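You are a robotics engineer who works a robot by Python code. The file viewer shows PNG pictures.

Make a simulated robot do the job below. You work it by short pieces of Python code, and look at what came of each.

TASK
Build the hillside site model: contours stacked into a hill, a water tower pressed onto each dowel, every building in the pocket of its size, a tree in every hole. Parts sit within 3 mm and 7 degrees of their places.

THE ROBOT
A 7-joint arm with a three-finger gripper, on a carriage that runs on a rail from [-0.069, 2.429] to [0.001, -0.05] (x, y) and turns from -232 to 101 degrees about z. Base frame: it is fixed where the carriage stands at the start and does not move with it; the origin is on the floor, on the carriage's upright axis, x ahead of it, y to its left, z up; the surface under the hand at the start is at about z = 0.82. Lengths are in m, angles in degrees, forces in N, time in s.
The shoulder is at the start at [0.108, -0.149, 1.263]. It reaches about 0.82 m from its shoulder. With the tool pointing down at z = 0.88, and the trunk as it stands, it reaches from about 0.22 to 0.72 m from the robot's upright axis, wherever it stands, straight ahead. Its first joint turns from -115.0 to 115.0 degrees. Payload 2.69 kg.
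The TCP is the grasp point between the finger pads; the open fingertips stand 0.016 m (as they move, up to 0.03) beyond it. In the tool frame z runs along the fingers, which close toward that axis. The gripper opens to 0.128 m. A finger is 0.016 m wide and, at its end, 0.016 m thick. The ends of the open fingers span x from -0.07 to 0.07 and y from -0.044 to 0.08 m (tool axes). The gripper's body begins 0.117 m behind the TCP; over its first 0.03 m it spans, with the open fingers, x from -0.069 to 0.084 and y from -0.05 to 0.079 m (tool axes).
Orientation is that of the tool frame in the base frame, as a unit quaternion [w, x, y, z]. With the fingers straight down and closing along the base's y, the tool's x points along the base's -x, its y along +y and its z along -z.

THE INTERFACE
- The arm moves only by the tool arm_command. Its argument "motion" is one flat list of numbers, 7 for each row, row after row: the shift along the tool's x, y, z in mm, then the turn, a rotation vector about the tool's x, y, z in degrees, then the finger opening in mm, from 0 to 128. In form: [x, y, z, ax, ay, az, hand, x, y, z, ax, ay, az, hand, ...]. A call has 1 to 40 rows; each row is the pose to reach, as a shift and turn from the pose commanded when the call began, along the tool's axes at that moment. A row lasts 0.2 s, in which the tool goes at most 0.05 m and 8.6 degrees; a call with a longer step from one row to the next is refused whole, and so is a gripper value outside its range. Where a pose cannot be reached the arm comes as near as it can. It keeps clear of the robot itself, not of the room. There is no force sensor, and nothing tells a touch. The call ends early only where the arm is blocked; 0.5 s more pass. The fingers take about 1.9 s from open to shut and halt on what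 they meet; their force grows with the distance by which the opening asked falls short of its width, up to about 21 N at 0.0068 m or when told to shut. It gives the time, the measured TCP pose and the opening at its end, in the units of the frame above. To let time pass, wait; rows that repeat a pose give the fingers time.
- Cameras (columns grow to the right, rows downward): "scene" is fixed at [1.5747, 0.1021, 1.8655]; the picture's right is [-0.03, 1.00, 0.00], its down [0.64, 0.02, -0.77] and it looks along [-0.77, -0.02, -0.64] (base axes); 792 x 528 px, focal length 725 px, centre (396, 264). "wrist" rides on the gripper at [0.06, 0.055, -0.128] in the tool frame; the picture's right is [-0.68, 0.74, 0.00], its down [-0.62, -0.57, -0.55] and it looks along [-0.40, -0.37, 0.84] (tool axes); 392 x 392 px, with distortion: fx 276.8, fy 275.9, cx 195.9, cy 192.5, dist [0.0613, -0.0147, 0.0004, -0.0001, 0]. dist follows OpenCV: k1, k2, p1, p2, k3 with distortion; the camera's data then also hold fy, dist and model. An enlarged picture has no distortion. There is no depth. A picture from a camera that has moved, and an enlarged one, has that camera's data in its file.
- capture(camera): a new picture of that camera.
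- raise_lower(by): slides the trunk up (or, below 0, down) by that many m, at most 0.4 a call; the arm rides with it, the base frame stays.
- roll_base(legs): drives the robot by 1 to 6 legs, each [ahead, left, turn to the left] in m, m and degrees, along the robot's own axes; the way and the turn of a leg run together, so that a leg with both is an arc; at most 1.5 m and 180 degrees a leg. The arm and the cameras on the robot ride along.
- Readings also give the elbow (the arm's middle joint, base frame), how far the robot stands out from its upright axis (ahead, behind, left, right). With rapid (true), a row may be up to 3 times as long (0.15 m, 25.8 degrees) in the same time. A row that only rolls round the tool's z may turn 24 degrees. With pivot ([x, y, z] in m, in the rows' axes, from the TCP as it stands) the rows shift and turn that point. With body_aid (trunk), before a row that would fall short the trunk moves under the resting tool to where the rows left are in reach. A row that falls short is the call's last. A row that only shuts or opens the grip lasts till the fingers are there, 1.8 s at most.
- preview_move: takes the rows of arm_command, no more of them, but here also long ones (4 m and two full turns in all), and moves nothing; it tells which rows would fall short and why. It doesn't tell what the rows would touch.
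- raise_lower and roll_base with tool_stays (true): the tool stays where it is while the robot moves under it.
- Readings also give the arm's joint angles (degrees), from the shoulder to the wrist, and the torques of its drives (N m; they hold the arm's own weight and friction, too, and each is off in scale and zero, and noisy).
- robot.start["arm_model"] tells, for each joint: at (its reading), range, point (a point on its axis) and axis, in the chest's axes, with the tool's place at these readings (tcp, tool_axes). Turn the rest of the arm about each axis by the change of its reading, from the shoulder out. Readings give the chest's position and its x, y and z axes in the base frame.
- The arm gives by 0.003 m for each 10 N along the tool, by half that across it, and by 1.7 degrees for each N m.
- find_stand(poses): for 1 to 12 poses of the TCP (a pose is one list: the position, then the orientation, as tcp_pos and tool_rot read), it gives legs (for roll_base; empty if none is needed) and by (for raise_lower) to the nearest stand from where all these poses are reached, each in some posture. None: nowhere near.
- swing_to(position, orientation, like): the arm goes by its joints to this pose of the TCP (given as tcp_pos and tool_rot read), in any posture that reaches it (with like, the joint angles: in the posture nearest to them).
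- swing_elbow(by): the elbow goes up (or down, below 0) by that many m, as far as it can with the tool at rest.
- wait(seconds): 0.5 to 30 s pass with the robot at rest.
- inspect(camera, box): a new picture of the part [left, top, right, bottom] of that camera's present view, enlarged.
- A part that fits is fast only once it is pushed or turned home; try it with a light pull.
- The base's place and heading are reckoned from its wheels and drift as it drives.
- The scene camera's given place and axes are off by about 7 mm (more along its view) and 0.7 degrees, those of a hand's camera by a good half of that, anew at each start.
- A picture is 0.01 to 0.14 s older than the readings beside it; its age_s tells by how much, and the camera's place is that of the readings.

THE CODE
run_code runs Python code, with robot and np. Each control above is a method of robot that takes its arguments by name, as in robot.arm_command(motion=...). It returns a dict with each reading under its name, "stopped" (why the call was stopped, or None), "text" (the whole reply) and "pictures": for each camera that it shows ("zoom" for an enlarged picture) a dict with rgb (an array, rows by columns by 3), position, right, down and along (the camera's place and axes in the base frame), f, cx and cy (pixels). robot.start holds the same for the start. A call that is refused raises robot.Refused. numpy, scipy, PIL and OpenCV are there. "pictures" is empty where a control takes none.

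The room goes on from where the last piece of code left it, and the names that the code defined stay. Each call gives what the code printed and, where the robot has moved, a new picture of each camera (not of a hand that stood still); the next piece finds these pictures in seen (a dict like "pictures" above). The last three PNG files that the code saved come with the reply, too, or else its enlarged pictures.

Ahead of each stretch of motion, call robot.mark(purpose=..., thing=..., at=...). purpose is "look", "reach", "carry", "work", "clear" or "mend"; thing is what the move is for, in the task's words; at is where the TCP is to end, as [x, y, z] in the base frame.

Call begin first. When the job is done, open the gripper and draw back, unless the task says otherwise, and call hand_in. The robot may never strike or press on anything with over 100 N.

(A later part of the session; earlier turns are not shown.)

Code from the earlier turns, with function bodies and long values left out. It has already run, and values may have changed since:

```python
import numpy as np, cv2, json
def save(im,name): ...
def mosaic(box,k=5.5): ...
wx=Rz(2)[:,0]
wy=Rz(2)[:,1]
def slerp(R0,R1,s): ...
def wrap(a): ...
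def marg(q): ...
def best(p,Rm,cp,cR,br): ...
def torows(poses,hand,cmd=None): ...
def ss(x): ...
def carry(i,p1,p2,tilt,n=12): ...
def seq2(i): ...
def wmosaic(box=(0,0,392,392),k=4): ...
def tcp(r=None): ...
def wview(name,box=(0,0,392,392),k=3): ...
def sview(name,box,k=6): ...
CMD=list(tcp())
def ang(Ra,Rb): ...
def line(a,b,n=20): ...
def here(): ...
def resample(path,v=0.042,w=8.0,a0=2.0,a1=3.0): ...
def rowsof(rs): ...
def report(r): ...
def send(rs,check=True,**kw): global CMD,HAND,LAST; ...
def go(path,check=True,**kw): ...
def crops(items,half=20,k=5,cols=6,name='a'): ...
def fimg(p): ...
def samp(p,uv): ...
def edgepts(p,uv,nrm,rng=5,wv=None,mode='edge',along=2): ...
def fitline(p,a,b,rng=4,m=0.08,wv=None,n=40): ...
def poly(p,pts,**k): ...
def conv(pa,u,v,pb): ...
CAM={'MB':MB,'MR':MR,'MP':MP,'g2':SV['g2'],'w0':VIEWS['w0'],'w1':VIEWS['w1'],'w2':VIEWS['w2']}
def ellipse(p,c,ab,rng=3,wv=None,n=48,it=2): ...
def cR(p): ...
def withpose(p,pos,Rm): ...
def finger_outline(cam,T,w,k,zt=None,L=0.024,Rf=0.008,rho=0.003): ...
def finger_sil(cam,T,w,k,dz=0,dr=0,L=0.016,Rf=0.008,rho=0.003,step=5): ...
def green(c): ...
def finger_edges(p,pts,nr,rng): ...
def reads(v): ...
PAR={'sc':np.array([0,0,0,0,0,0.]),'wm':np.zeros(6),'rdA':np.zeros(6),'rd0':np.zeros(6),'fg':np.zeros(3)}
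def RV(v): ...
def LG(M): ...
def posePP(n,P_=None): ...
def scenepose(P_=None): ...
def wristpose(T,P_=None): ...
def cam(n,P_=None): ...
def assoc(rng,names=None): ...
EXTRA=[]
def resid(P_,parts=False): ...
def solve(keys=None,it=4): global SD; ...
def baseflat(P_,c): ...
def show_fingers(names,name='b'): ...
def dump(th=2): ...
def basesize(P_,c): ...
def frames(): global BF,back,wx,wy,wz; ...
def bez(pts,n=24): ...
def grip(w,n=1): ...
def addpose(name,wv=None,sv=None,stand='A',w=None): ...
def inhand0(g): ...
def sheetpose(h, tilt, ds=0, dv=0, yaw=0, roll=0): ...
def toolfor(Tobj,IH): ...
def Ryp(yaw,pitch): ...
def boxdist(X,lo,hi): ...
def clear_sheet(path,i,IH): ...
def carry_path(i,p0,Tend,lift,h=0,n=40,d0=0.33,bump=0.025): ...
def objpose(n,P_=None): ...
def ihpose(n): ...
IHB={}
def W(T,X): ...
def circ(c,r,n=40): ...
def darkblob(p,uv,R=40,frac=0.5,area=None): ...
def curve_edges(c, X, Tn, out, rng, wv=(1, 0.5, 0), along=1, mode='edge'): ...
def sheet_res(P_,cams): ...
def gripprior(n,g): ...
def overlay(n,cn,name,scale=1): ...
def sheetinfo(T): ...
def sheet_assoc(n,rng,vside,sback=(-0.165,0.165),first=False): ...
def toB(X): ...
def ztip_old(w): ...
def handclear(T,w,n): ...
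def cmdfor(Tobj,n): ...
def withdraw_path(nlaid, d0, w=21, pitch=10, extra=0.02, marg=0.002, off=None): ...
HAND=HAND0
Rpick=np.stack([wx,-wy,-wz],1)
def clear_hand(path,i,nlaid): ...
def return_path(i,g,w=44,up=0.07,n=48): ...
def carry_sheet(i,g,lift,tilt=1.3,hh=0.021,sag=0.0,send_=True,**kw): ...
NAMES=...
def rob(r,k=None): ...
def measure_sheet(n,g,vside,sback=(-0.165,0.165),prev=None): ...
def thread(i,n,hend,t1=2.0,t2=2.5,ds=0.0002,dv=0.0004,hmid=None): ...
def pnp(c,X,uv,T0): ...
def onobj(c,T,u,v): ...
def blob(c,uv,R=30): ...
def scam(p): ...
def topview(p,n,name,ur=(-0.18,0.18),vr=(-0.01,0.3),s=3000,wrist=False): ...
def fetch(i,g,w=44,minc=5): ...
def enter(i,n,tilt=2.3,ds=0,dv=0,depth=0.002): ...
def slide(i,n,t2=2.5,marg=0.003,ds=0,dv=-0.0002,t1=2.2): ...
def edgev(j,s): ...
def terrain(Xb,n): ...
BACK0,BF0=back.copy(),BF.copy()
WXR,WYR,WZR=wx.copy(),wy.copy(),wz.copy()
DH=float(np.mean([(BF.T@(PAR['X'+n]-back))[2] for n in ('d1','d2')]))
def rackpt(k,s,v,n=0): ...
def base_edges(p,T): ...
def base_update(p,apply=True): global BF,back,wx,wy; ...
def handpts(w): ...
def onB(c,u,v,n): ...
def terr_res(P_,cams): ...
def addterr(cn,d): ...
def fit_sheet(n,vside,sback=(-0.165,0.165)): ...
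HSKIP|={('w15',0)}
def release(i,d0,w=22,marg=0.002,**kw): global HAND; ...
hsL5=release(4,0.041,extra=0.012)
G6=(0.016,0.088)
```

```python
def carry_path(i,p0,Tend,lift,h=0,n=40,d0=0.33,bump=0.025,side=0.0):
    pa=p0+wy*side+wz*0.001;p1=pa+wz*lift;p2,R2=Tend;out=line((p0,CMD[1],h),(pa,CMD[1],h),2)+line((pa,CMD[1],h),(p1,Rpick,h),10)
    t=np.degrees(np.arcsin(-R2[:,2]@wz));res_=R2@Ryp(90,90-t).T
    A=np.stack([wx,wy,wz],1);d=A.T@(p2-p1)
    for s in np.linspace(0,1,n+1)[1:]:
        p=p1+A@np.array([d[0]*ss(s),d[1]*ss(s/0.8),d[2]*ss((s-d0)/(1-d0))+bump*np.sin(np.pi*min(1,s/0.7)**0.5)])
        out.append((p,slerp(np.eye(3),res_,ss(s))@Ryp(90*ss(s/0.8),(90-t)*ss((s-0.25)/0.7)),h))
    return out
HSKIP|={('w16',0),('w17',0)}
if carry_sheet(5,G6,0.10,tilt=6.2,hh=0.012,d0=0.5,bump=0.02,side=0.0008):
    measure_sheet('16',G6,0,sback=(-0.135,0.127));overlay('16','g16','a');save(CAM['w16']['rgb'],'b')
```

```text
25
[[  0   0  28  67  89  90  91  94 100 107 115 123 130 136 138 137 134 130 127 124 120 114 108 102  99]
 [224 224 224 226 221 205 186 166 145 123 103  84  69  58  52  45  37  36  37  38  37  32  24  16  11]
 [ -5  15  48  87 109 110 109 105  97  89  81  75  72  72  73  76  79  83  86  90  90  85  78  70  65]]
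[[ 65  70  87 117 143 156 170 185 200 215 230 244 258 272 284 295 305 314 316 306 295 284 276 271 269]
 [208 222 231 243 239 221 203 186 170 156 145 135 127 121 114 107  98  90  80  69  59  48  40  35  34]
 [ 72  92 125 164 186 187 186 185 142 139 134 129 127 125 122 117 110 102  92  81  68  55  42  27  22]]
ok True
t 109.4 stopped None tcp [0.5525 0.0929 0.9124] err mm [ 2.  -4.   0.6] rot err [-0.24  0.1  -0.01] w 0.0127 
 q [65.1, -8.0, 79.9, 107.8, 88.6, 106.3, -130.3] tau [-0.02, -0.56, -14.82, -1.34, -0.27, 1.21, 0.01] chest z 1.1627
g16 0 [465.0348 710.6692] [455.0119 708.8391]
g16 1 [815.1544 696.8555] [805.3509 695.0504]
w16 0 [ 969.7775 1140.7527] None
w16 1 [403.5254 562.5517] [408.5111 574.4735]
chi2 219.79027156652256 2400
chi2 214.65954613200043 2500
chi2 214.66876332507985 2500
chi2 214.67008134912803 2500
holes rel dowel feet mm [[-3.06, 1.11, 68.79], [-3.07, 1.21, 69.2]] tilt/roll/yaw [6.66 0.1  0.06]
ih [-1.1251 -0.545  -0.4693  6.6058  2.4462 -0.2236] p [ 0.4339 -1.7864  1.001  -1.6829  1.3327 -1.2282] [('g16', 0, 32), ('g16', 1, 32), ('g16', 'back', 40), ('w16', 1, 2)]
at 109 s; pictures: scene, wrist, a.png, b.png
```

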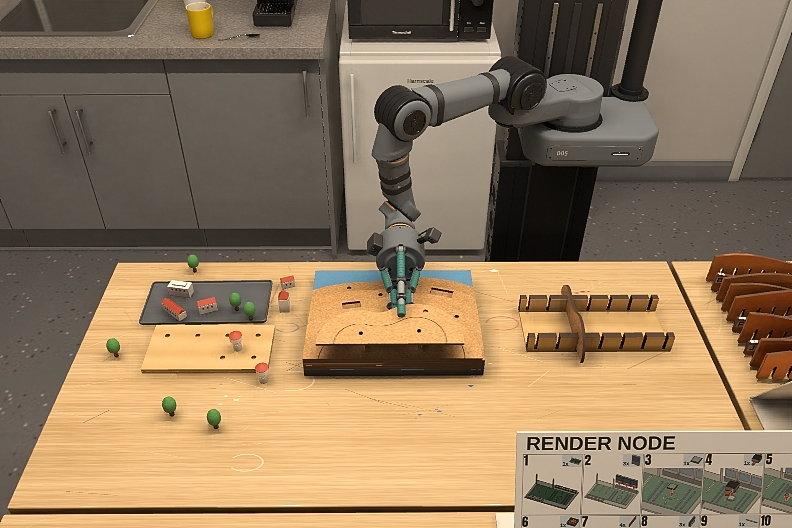

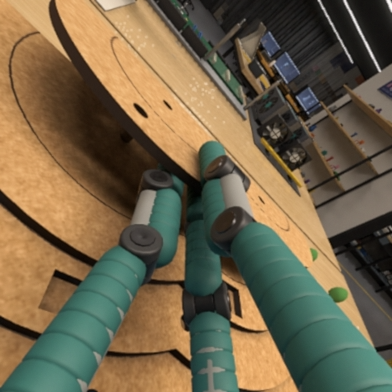

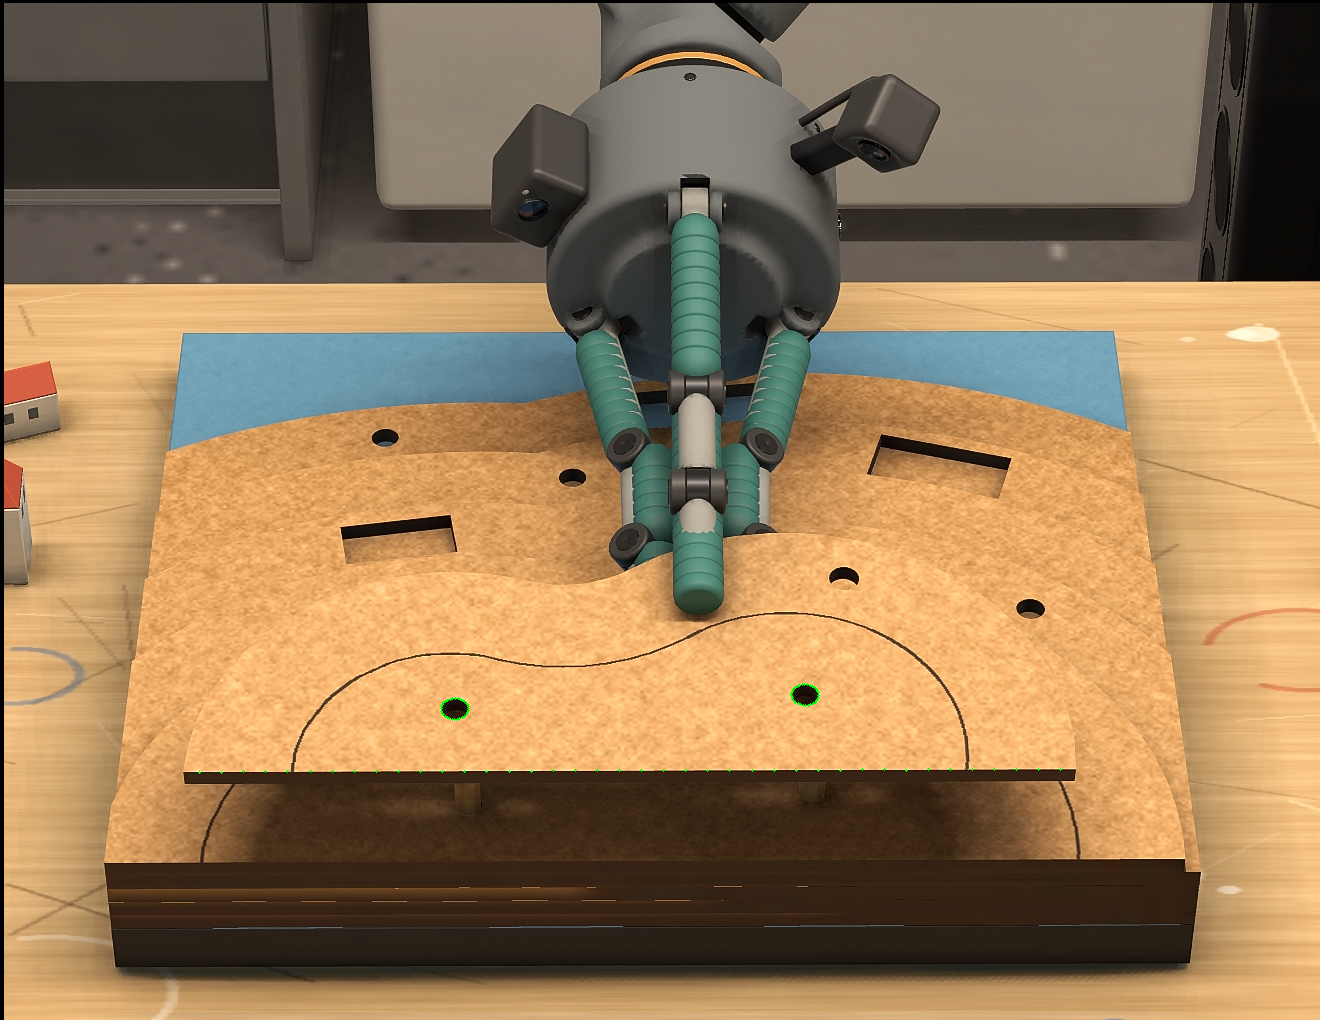

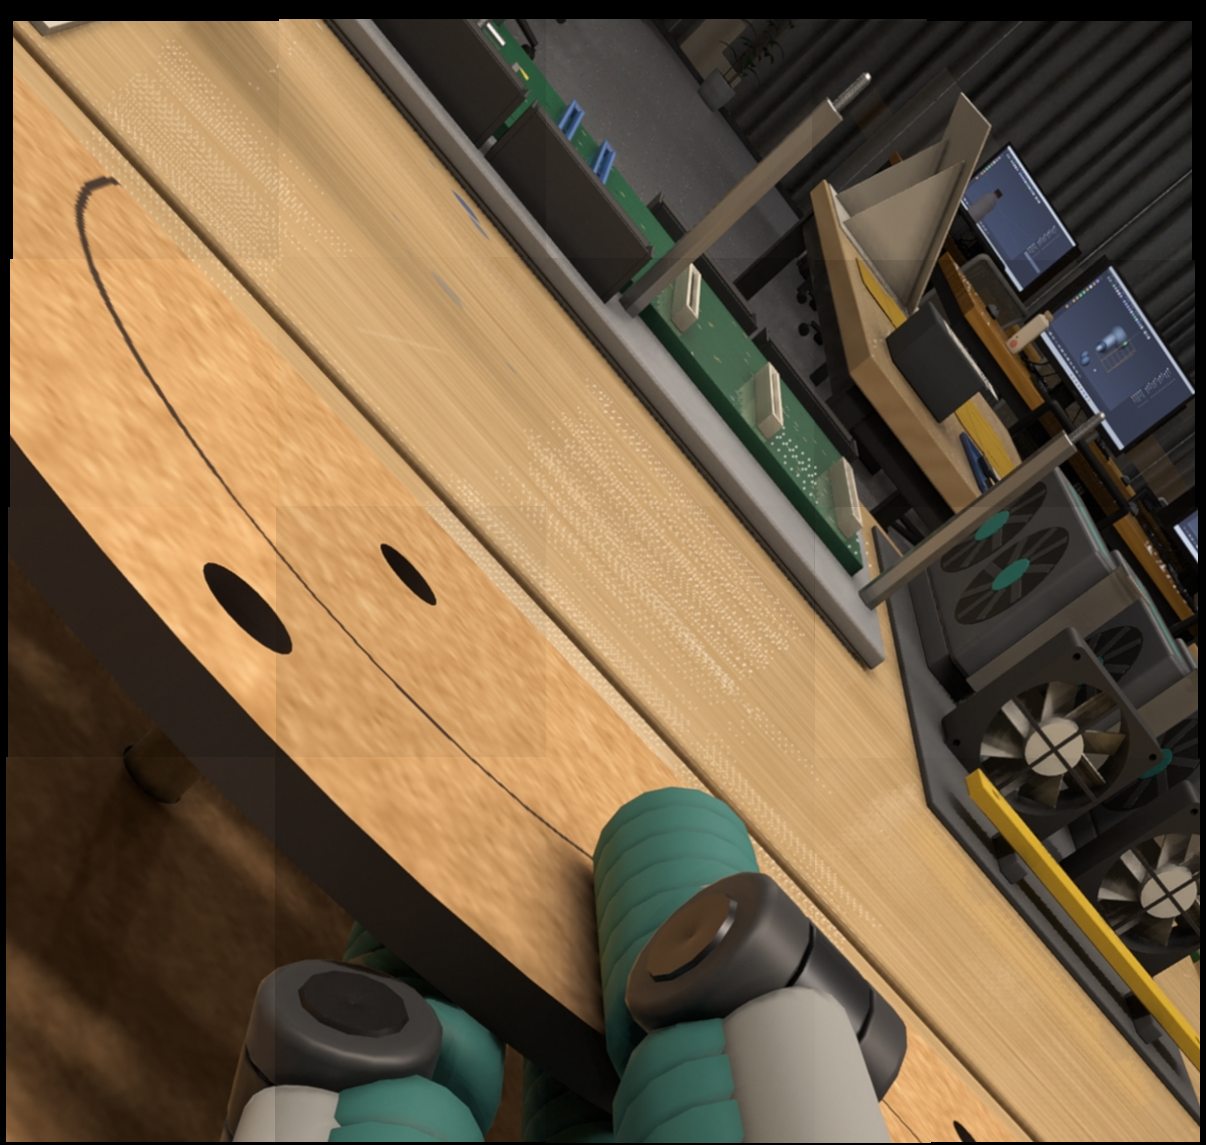

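```python
enter(5,'16',6.6,-0.0002,0.0001,depth=0.003)
measure_sheet('17',G6,0,sback=(-0.135,0.127),prev='16');save(CAM['g17']['rgb'],'a')
```

```text
5 rows
t 110.7 stopped None tcp [0.5547 0.0972 0.8987] err mm [ 3.2 -2.7 -0.5] rot err [-0.39  0.32  0.01] w 0.0127 
 q [64.5, -7.9, 82.3, 105.9, 88.9, 106.8, -131.0] tau [-0.14, -0.73, -14.67, -1.22, -0.31, 1.21, 0.02] chest z 1.1627
g17 0 [471.5144 742.03  ] [467.9901 744.3986]
g17 1 [819.5622 727.4314] [816.8399 730.0241]
w17 0 [ 973.0044 1148.8381] None
w17 1 [408.6253 574.569 ] [408.744  574.2921]
chi2 231.60130814397425 2531
chi2 226.53470967906935 2631
chi2 226.76254386142048 2631
chi2 226.76003085779402 2631
holes rel dowel feet mm [[0.53, -1.48, 55.71], [0.52, -1.22, 56.02]] tilt/roll/yaw [6.78 0.15 0.15]
ih [-0.0346 -0.0888  0.7667  0.4471  1.9815 -1.2011] p [ 1.0955 -0.9813  0.7999 -3.3291  3.8965 -0.6284] [('g17', 0, 32), ('g17', 1, 32), ('g17', 'back', 40), ('w17', 1, 2)]
at 111 s; pictures: scene, wrist, a.png
```

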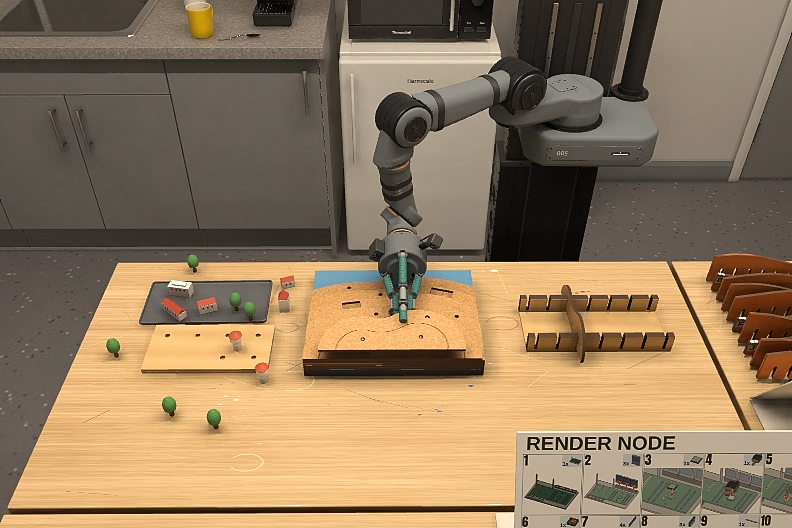

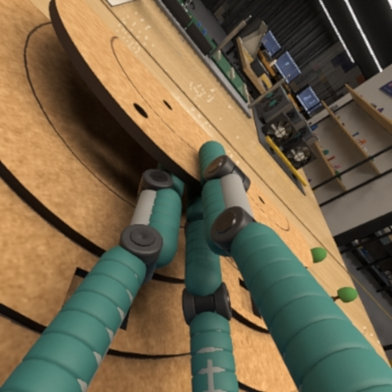

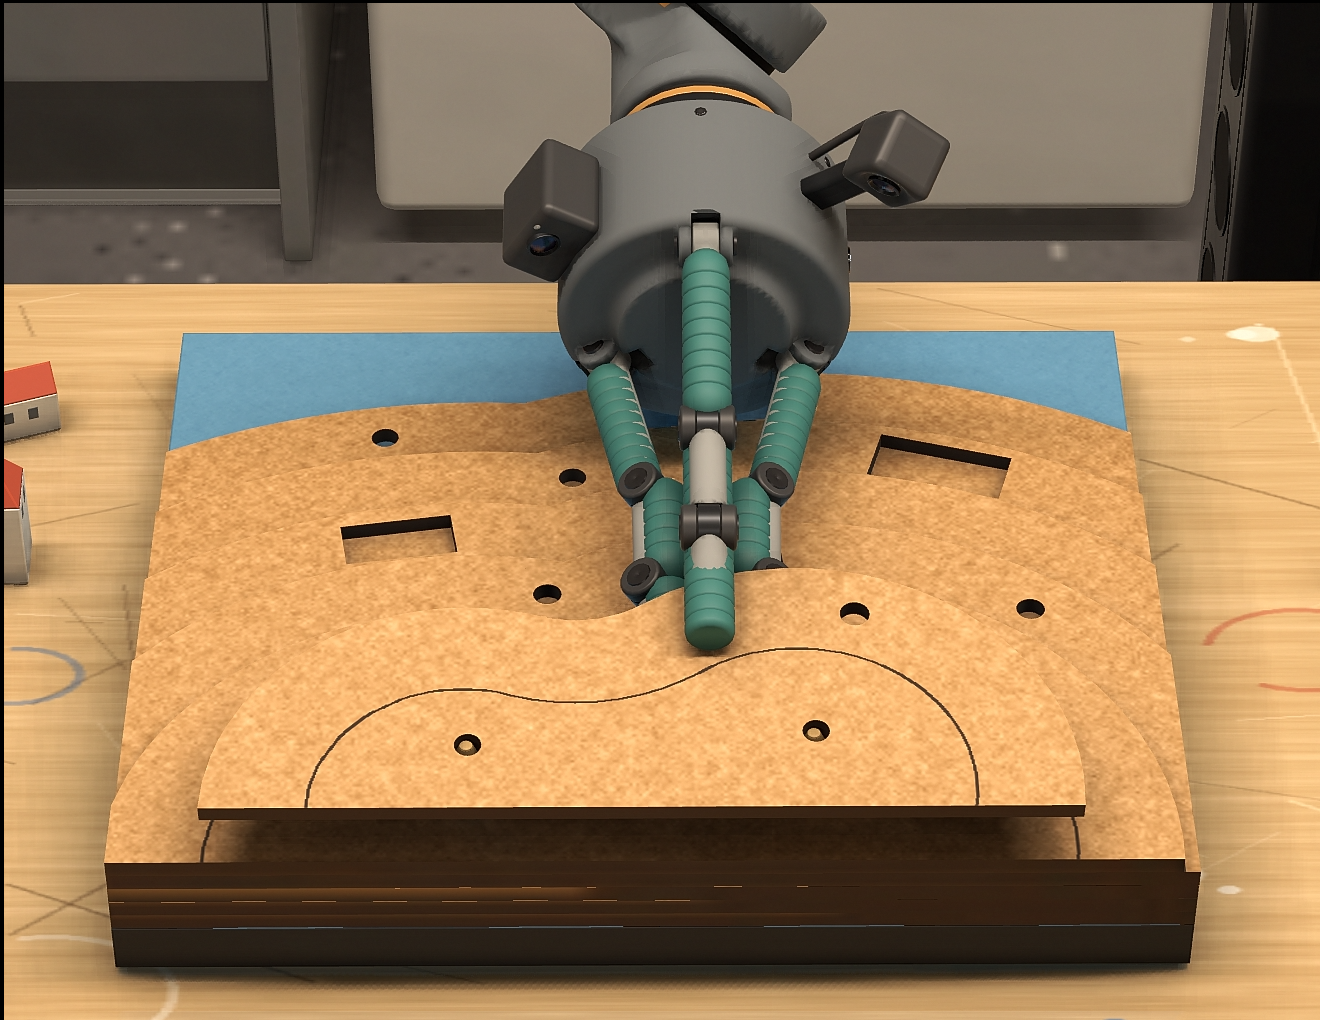

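```python
Tb=cmdfor(sheetpose(0.0517,6.6,0,-0.0005),'17');print(handclear(toolfor(sheetpose(0.0517,6.6),ihpose('17')),0.021,5))
robot.mark(purpose='carry',thing=NAMES[5],at=Tb[0].tolist())
go(line(here(),(*Tb,0),6),v=0.0025,a0=1,a1=1)
p=mosaic([330,285,470,375],6);save(p['rgb'],'b')
c=scam(p)
```

```text
(np.float64(0.002761518564397658), array([-0.0243, -0.0233, -0.0071]))
3 rows
t 111.6 stopped None tcp [0.553  0.0965 0.8933] err mm [ 2.3 -3.1 -1.6] rot err [-0.08 -0.07  0.02] w 0.0127 
 q [64.6, -7.9, 83.8, 104.6, 88.2, 107.7, -131.1] tau [0.74, -0.35, -14.15, -0.7, -0.36, 0.92, -0.04] chest z 1.1627
at 112 s; pictures: scene, wrist, b.png
```

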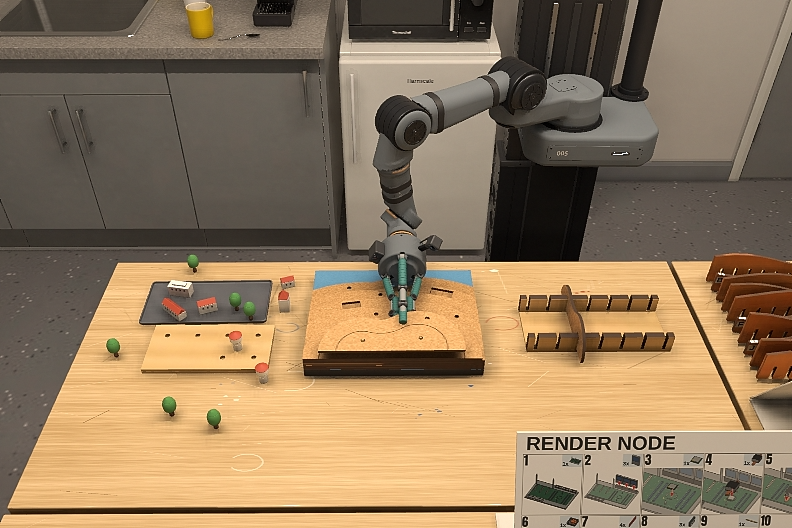

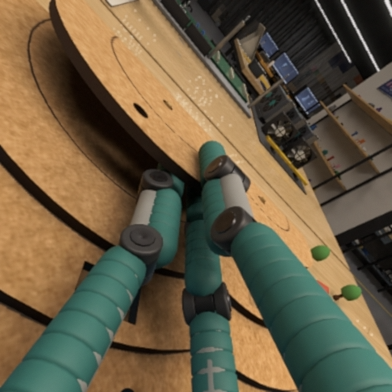

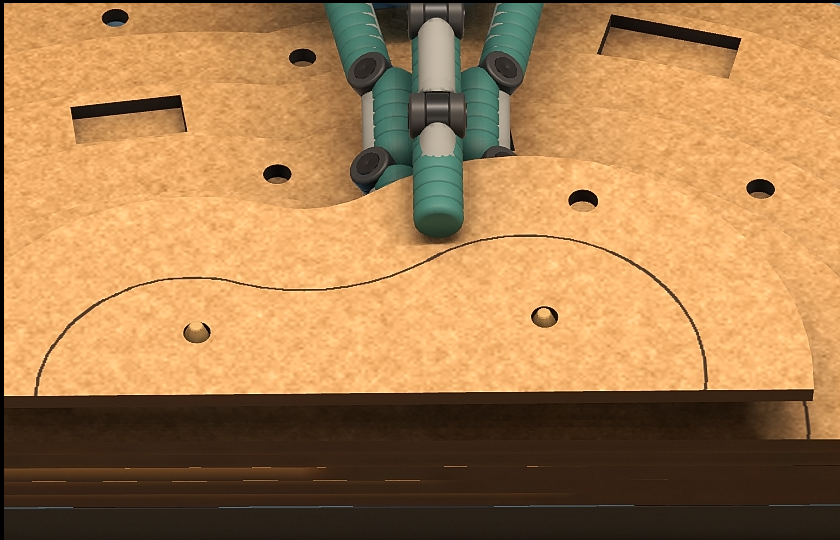

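```python
hsL6=release(5,0.036,w=21,extra=0.012,pitch=9)
base_update(hsL6);topview(hsL6,0.036,'b',vr=(-0.01,0.14),ur=(-0.15,0.15),s=4000)
```

```text
[[60.0, 41.3], [61.6, 41.1], [68.2, 40.9], [74.9, 40.4], [81.5, 39.7], [88.1, 39.2], [94.7, 38.4], [101.3, 38.4], [108.0, 38.4]] (np.float64(0.001843234785359242), array([-0.0243, -0.0233, -0.0071]))
t 113.7 stopped None tcp [0.5053 0.0963 0.893 ] err mm [ 1.8 -2.  -0.5] rot err [ 0.05 -0.29  0.31] w 0.0204 
 q [68.9, -6.2, 81.4, 112.2, 83.8, 105.8, -135.4] tau [0.56, -0.74, -13.38, -0.97, -0.58, 0.98, 0.0] chest z 1.1627
base shift mm/deg [0.0505 0.5285] 0.003675151901361395 rms 0.30053625210501816 122
at 114 s; pictures: scene, wrist, a.png, b.png
```

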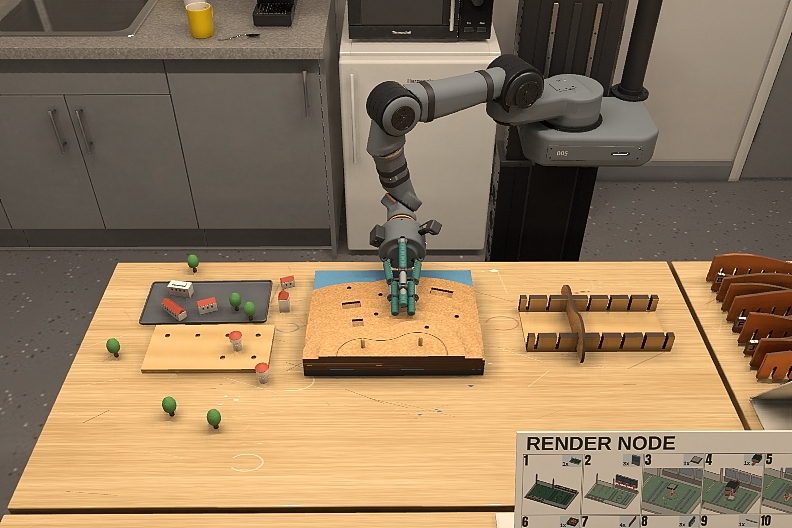

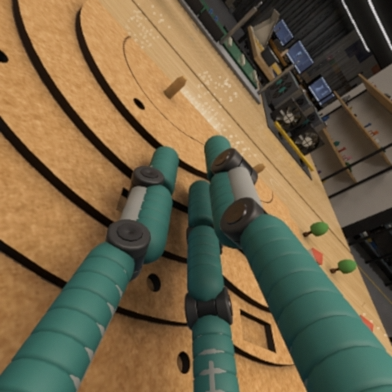

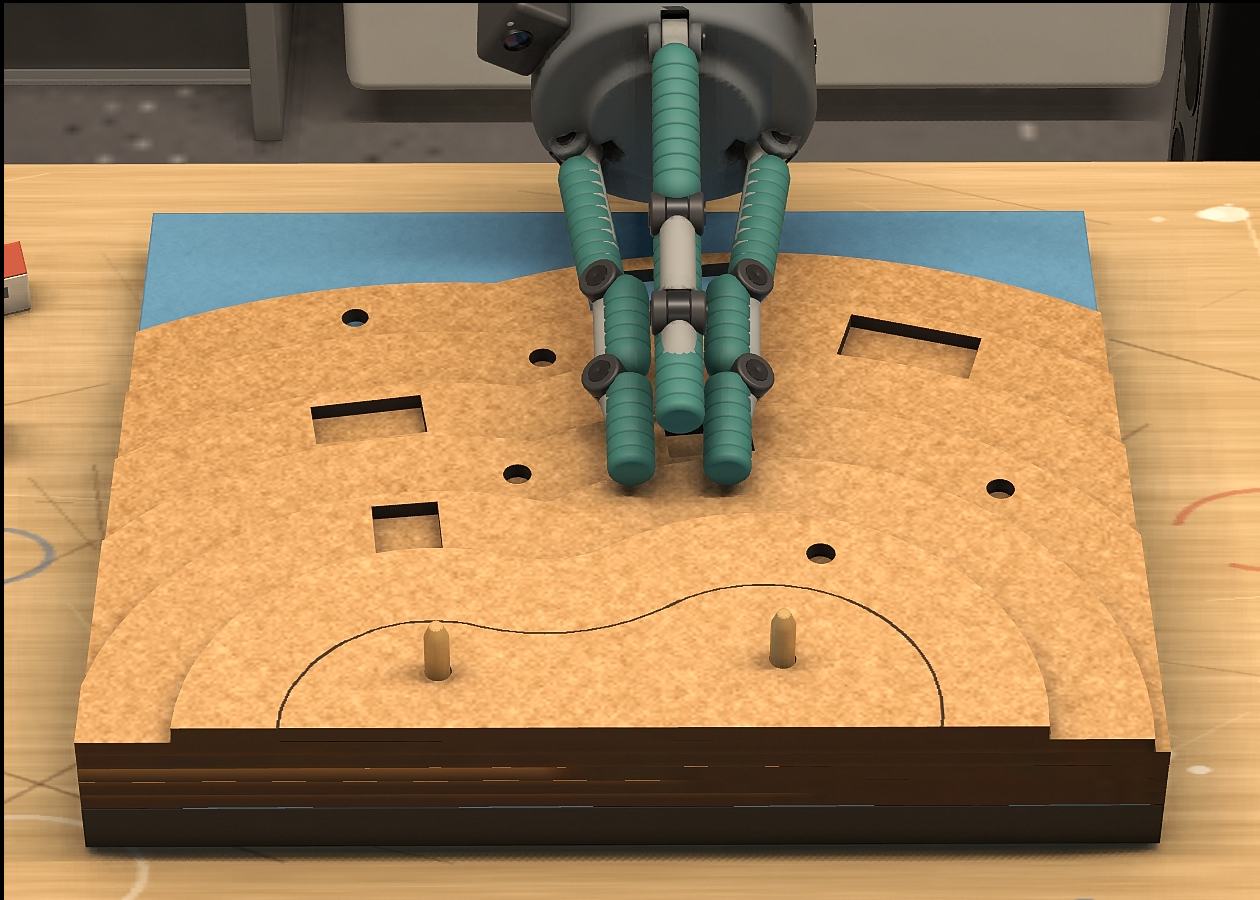

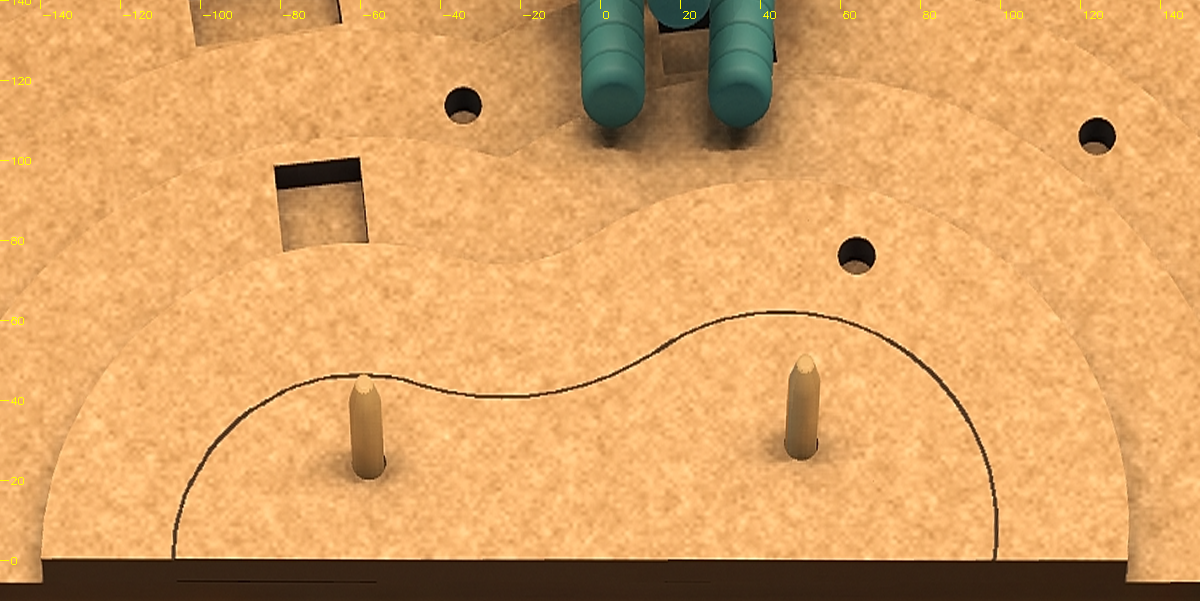

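```python
G7=(0.042,0.076)
for t in (10,12,14): print(t,0.05-handclear(toolfor(sheetpose(0.05,t),inhand0(G7)),0.0135,6)[0])
def rackpt(k,s,v,n=0): return BACK0+WXR*(-0.1240+s)+WYR*(0.4019+0.042*(k-3)-n)+WZR*(v-0.0116)
fetch(6,G7,w=40)
```

```text
10 0.050814609039570274
12 0.04988429491366752
14 0.048965098762050976
21
[[264 260 257 251 234 217 198 180 162 145 128 111  96  81  68  58  50  24   8   7   7]
 [ 72  69  69  70  76  87 100 113 126 140 155 171 187 204 223 243 265 279 275 269 267]
 [ 11  28  38  44  48  52  59  65  70 113 117 120 123 126 127 125 118  90  69  56  52]]
[[-111.  -90.  -68.  -45.  -21.    0.    0.    0.    0.]
 [  76.   76.   75.   73.   66.   39.   17.    4.    0.]
 [  33.   26.   18.   11.    3.    0.    0.    0.    0.]]
t 119.5 stopped None tcp [0.5512 0.444  0.9051] err mm [ 2.5 -3.5 -0.7] rot err [-0.12  0.08  0.22] w 0.0132 
 q [-10.4, 20.1, 38.3, 110.6, -9.3, 36.2, 159.5] tau [0.67, -0.43, -13.26, -4.04, -0.19, -0.24, -0.05] chest z 1.1627
at 120 s; pictures: scene, wrist, a.png
```

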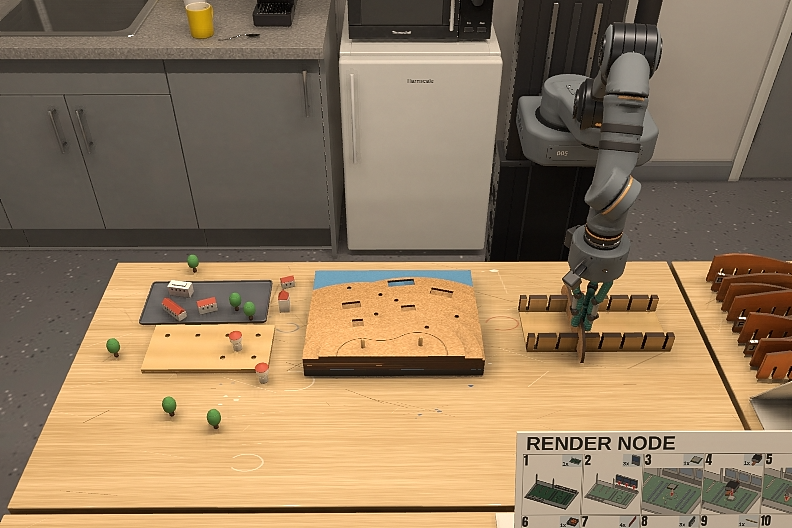

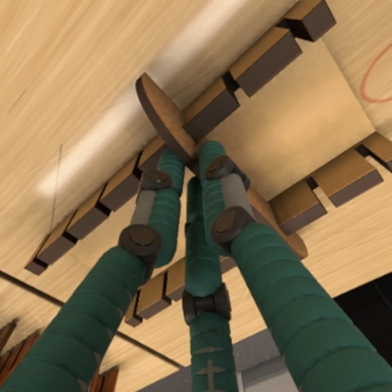

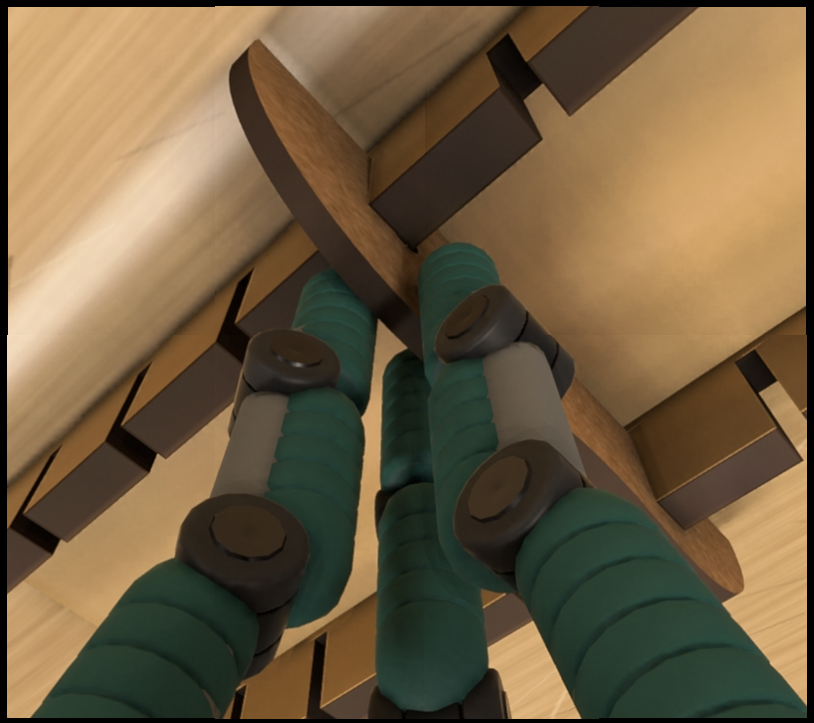

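```python
_db=darkblob
def darkblob(p,uv,R=40,frac=0.5,area=None): return _db(p,uv,75 if R==55 else R,frac)
def measure7(n,prev=None):
    hw=wmosaic((120,60,330,270),6);sv=mosaic([310,260,480,385],6)
    addpose(n,hw,sv);IHB[n]=inhand0(G7) if prev is None else ihpose(prev);PAR['ih'+n]=np.zeros(6);EXTRA.append(gripprior(n,(0.042,0.054)))
    fit_sheet(n,0,(-0.102,0.094))
if carry_sheet(6,G7,0.10,tilt=11.5,hh=0.013,d0=0.5,bump=0.015):
    measure7('18');overlay('18','g18','a');overlay('18','w18','b')
```

```text
25
[[  0   0  26  64  84  84  84  83  83  86  93 102 110 118 123 125 123 122 120 120 119 114 109 104 101]
 [308 308 308 309 297 273 245 215 185 155 126 100  76  58  45  39  31  27  30  32  33  29  23  16  11]
 [ -5  14  46  84 104 104 104 101  93  84  76  70  65  64  65  67  71  75  80  84  86  82  75  69  64]]
[[1000 1000 1000 1000 1000 1000 1000 1000 1000 1000 1000 1000 1000 1000 1000 1000 1000 1000 1000 1000 1000 1000 1000 1000 1000]
 [ 270  279  298  310  299  276  252  229  207  186  168  152  137  124  111   98   87   76   66   56   45   34   26   20   18]
 [  60   79  111  149  169  170  169  168  167  165  163  121  118  111  109   99   94   87   79   69   59   47   37   27   23]]
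ok True
t 124.9 stopped None tcp [0.563  0.1212 0.9159] err mm [ 0.8 -2.  -0.3] rot err [-0.22 -0.2  -0.05] w 0.0132 
 q [64.1, -12.1, 74.4, 116.0, 96.1, 102.6, -130.4] tau [0.06, -0.49, -14.31, -1.08, -0.29, 1.16, -0.03] chest z 1.1628
g18 0 [314.7605 439.7758] [312.4348 437.2174]
g18 1 [665.1208 425.1136] [662.4319 422.5316]
w18 0 [ 976.1915 1003.1346] [ 969.708  1000.0985]
w18 1 [445.0336 469.8075] [444.4948 472.0253]
chi2 246.5501697774908 2664
chi2 244.8675358836049 2758
chi2 234.21697771599517 2763
chi2 234.97815462246317 2763
holes rel dowel feet mm [[-0.6, 0.08, 69.1], [-0.65, 0.9, 70.56]] tilt/roll/yaw [11.62 -0.19  0.51]
ih [ 0.1221 -0.6176  0.7061  5.7302 10.7839  3.8661] p [-0.0651 -0.3954  0.8309 -1.576  -3.7123 -1.3267] [('g18', 0, 31), ('g18', 1, 32), ('g18', 'back', 40), ('w18', 0, 2), ('w18', 1, 2)]
at 125 s; pictures: scene, wrist, a.png, b.png
```

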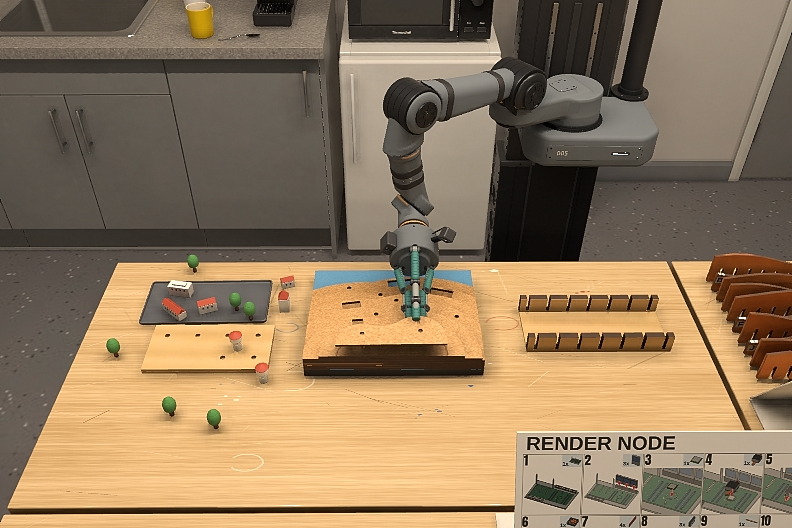

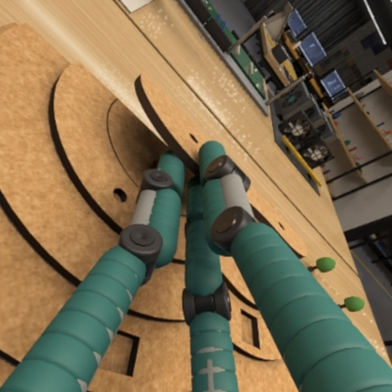

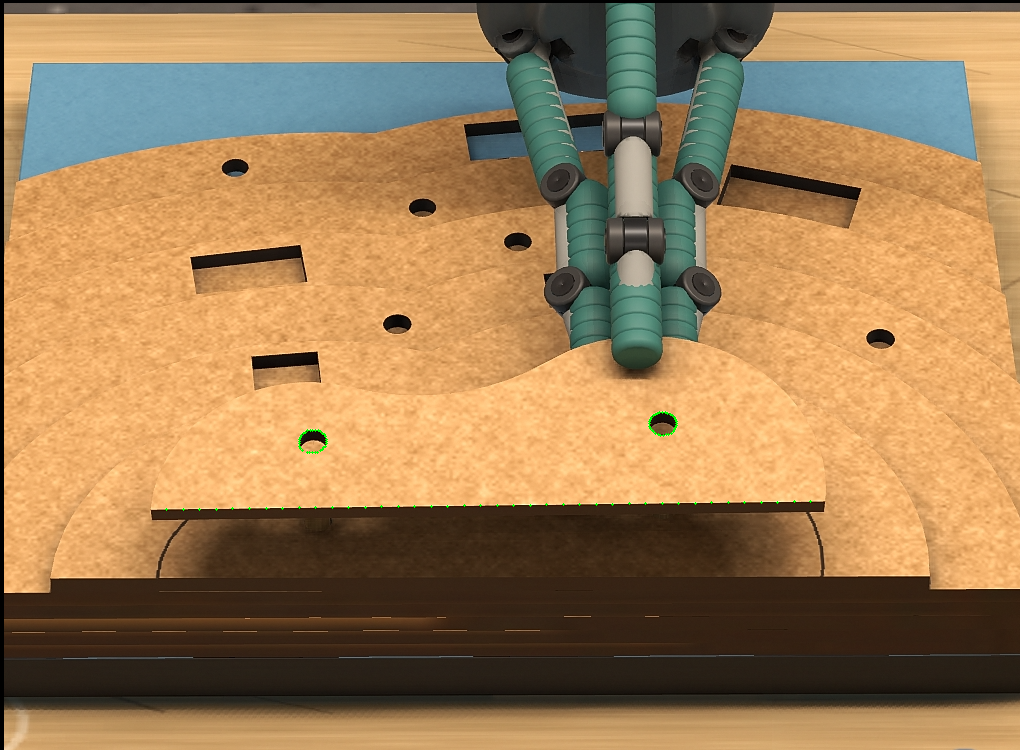

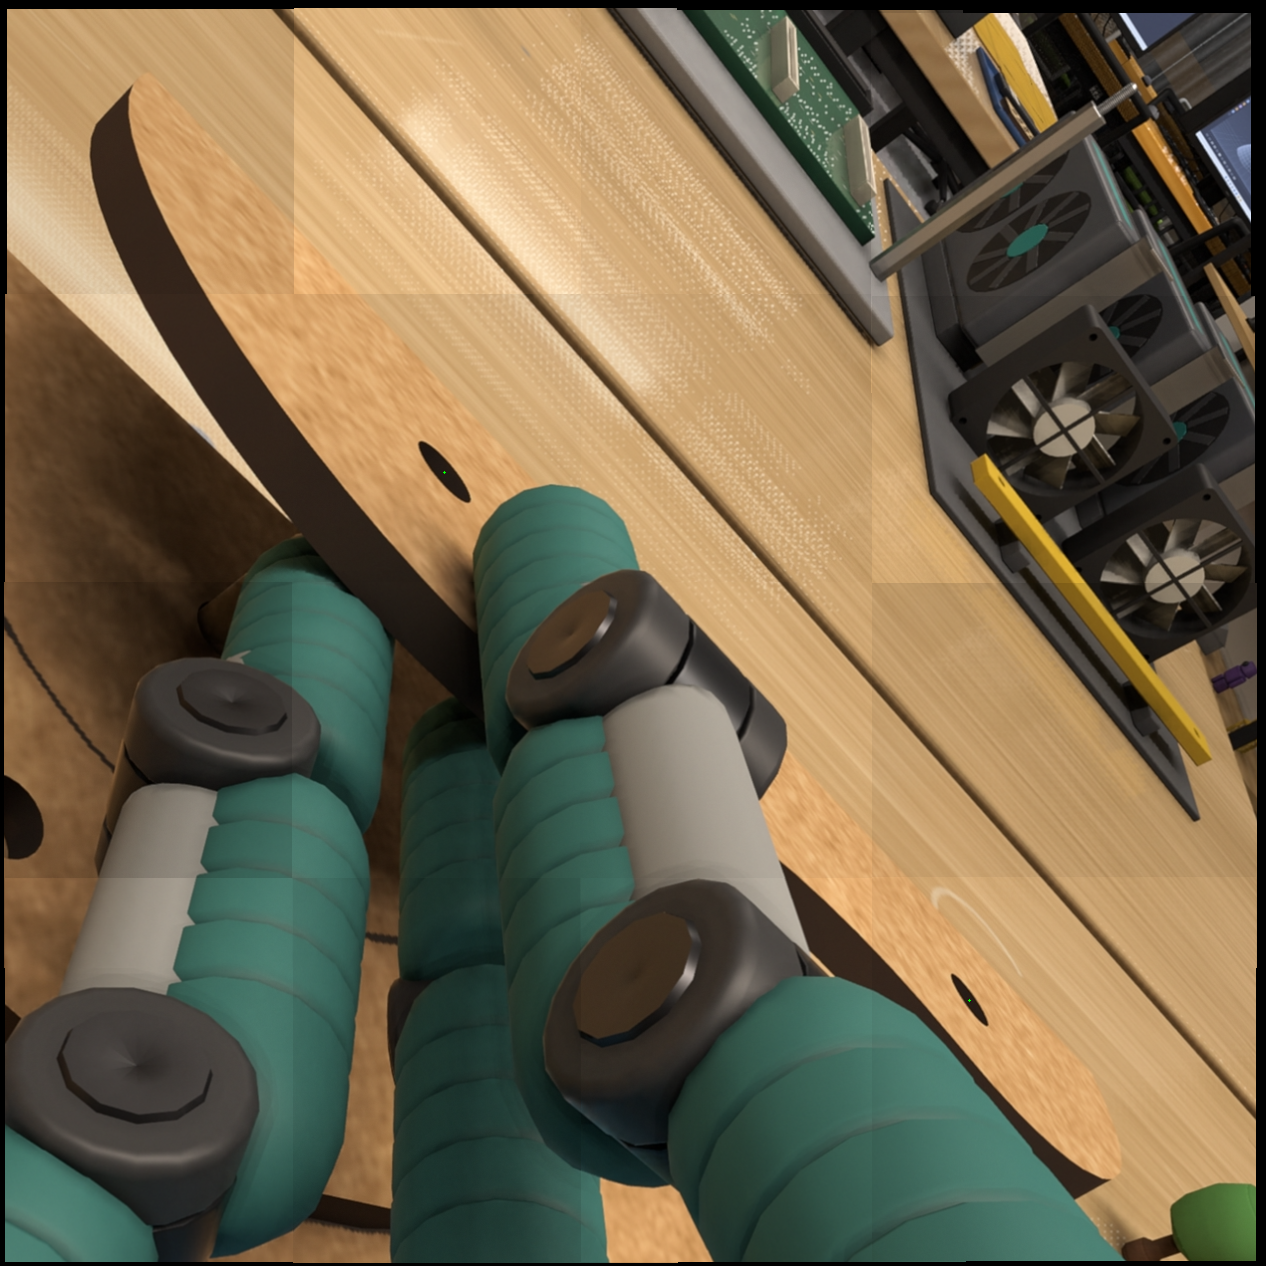

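```python
Ta=cmdfor(sheetpose(DH+0.006,11.6,-0.0002,0.0002,roll=0.5),'18');Tb=cmdfor(sheetpose(DH-0.0003,11.6,-0.0002,0.0002,roll=0.5),'18')
a=here();p0=[(p,slerp(a[1],Ta[1],min(1,(k+1)/16)),0) for k,p in enumerate(bez([a[0],Ta[0]+wz*0.003,Ta[0]]))];p1=line(p0[-1],(*Tb,0),6)
robot.mark(purpose='carry',thing=NAMES[6],at=Tb[0].tolist())
go(p0+p1,v=[0.005]*len(p0)+[0.003]*6,a0=1,a1=1)
measure7('19','18');save(CAM['g19']['rgb'],'a')
```

```text
5 rows
t 126.4 stopped None tcp [0.5666 0.1206 0.9008] err mm [ 3.7 -3.6 -1. ] rot err [-0.1  -0.05  0.04] w 0.0132 
 q [63.5, -12.0, 77.2, 114.0, 96.7, 103.5, -131.9] tau [0.53, -0.45, -14.22, -0.81, -0.39, 1.07, 0.02] chest z 1.1628
g19 0 [316.768  474.2555] [314.6167 474.6008]
g19 1 [664.9264 460.9373] [663.3021 461.1471]
w19 0 [ 969.8116 1000.13  ] [972.1937 998.345 ]
w19 1 [444.5107 471.9699] [444.9901 471.6822]
chi2 250.07299713486177 2796
chi2 244.4022091936005 2896
chi2 244.5243654932779 2896
chi2 244.5243080110542 2896
holes rel dowel feet mm [[-0.25, -0.99, 55.55], [-0.25, -0.85, 55.66]] tilt/roll/yaw [11.52  0.48  0.08]
ih [ 0.043   0.33   -0.0445 -3.2151  0.6456 -2.9686] p [ 1.004  -0.4874  0.3743  1.6826 -1.8561 -0.367 ] [('g19', 0, 32), ('g19', 1, 32), ('g19', 'back', 40), ('w19', 0, 2), ('w19', 1, 2)]
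at 126 s; pictures: scene, wrist, a.png
```

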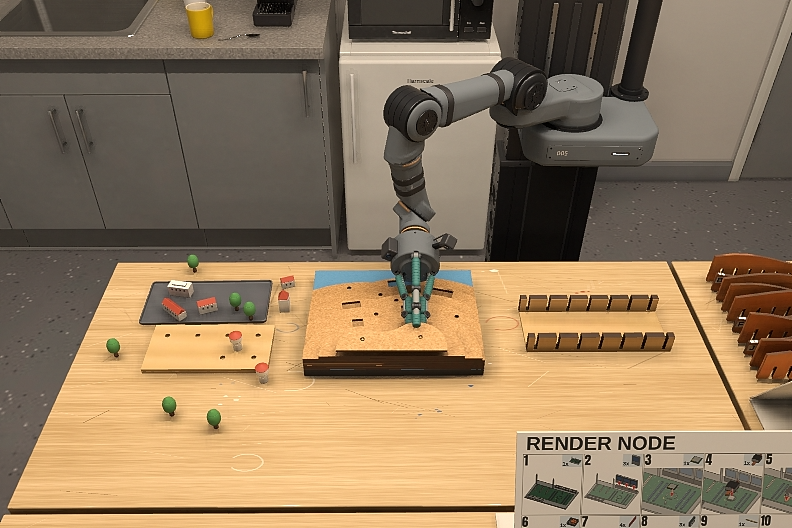

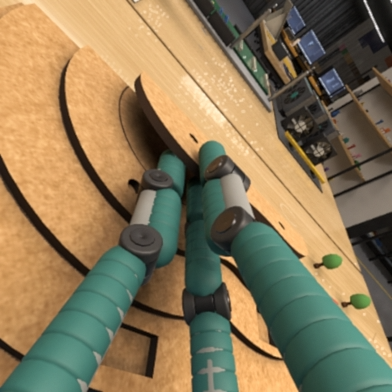

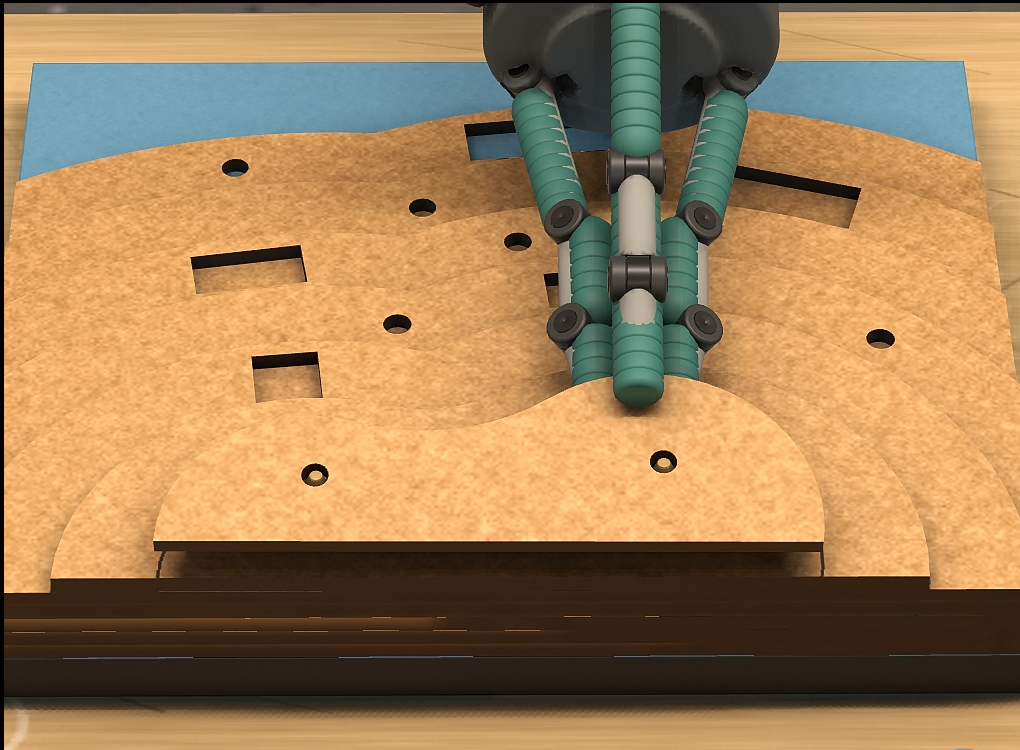

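```python
Tb=cmdfor(sheetpose(0.0526,11.4,0,-0.0007,roll=0.5),'19');print(handclear(toolfor(sheetpose(0.0526,11.4,roll=0.5),ihpose('19')),0.018,6))
robot.mark(purpose='carry',thing=NAMES[6],at=Tb[0].tolist())
go(line(here(),(*Tb,0),6),v=0.0025,a0=1,a1=1)
save(mosaic([330,285,470,375],6)['rgb'],'b')
```

```text
(np.float64(0.0008694233342564084), array([ 0.0137, -0.0164,  0.0271]))
3 rows
t 127.1 stopped None tcp [0.5655 0.1214 0.8984] err mm [ 2.8 -3.1 -0.3] rot err [ 0.04 -0.05  0.15] w 0.0132 
 q [63.5, -12.0, 77.8, 113.6, 96.6, 103.8, -132.1] tau [1.35, -0.23, -13.8, -0.62, -0.38, 1.01, -0.08] chest z 1.1628
at 127 s; pictures: scene, wrist, b.png
```

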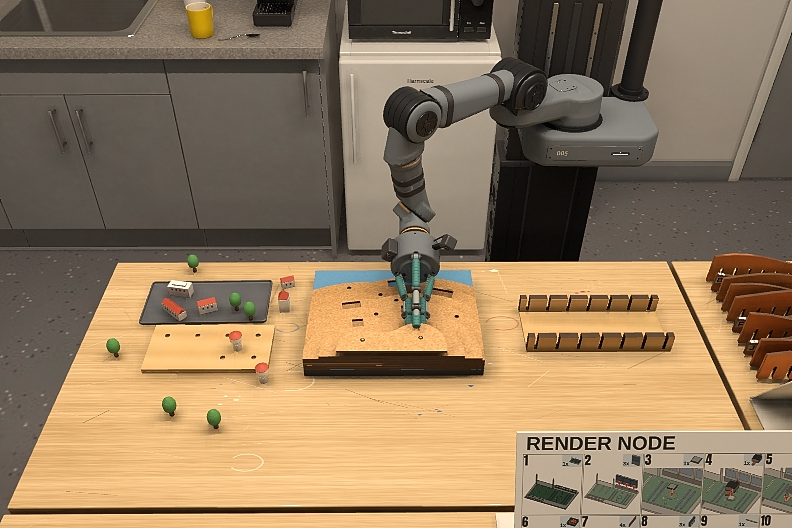

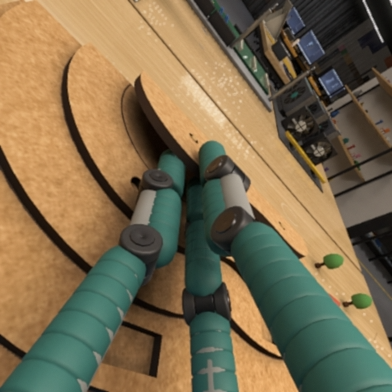

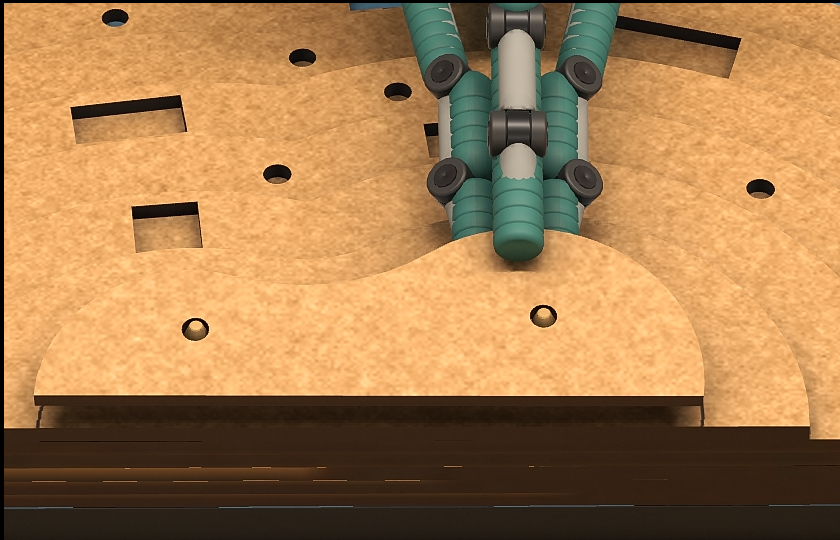

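```python
p0,R0=CMD[0].copy(),CMD[1].copy()
wp=[(p0-wx*x+wz*(0.0006*min(1,x/0.004)+0.006*ss((x-0.02)/0.014)),R0,18) for x in np.linspace(0,0.034,20)[1:]]
robot.mark(purpose='clear',thing=NAMES[6],at=wp[-1][0].tolist())
H0=HAND;HAND=18;rs=resample(wp,v=0.009,w=3,a0=1.5,a1=1.5);HAND=H0
send([(p0,R0,18)]+rs)
hsL7=mosaic([290,235,500,385],6);save(hsL7['rgb'],'a');base_update(hsL7)
```

```text
t 129.0 stopped None tcp [0.5297 0.1192 0.9039] err mm [ 1.  -4.4 -1.3] rot err [ 0.04 -0.05  0.15] w 0.0175 
 q [67.2, -11.5, 76.9, 118.6, 91.7, 106.0, -137.1] tau [0.38, -0.66, -13.24, -0.96, -0.62, 1.1, -0.02] chest z 1.1628
base shift mm/deg [0.0194 0.531 ] 0.0015832303444809443 rms 0.8086448116127066 121
at 129 s; pictures: scene, wrist, a.png
```

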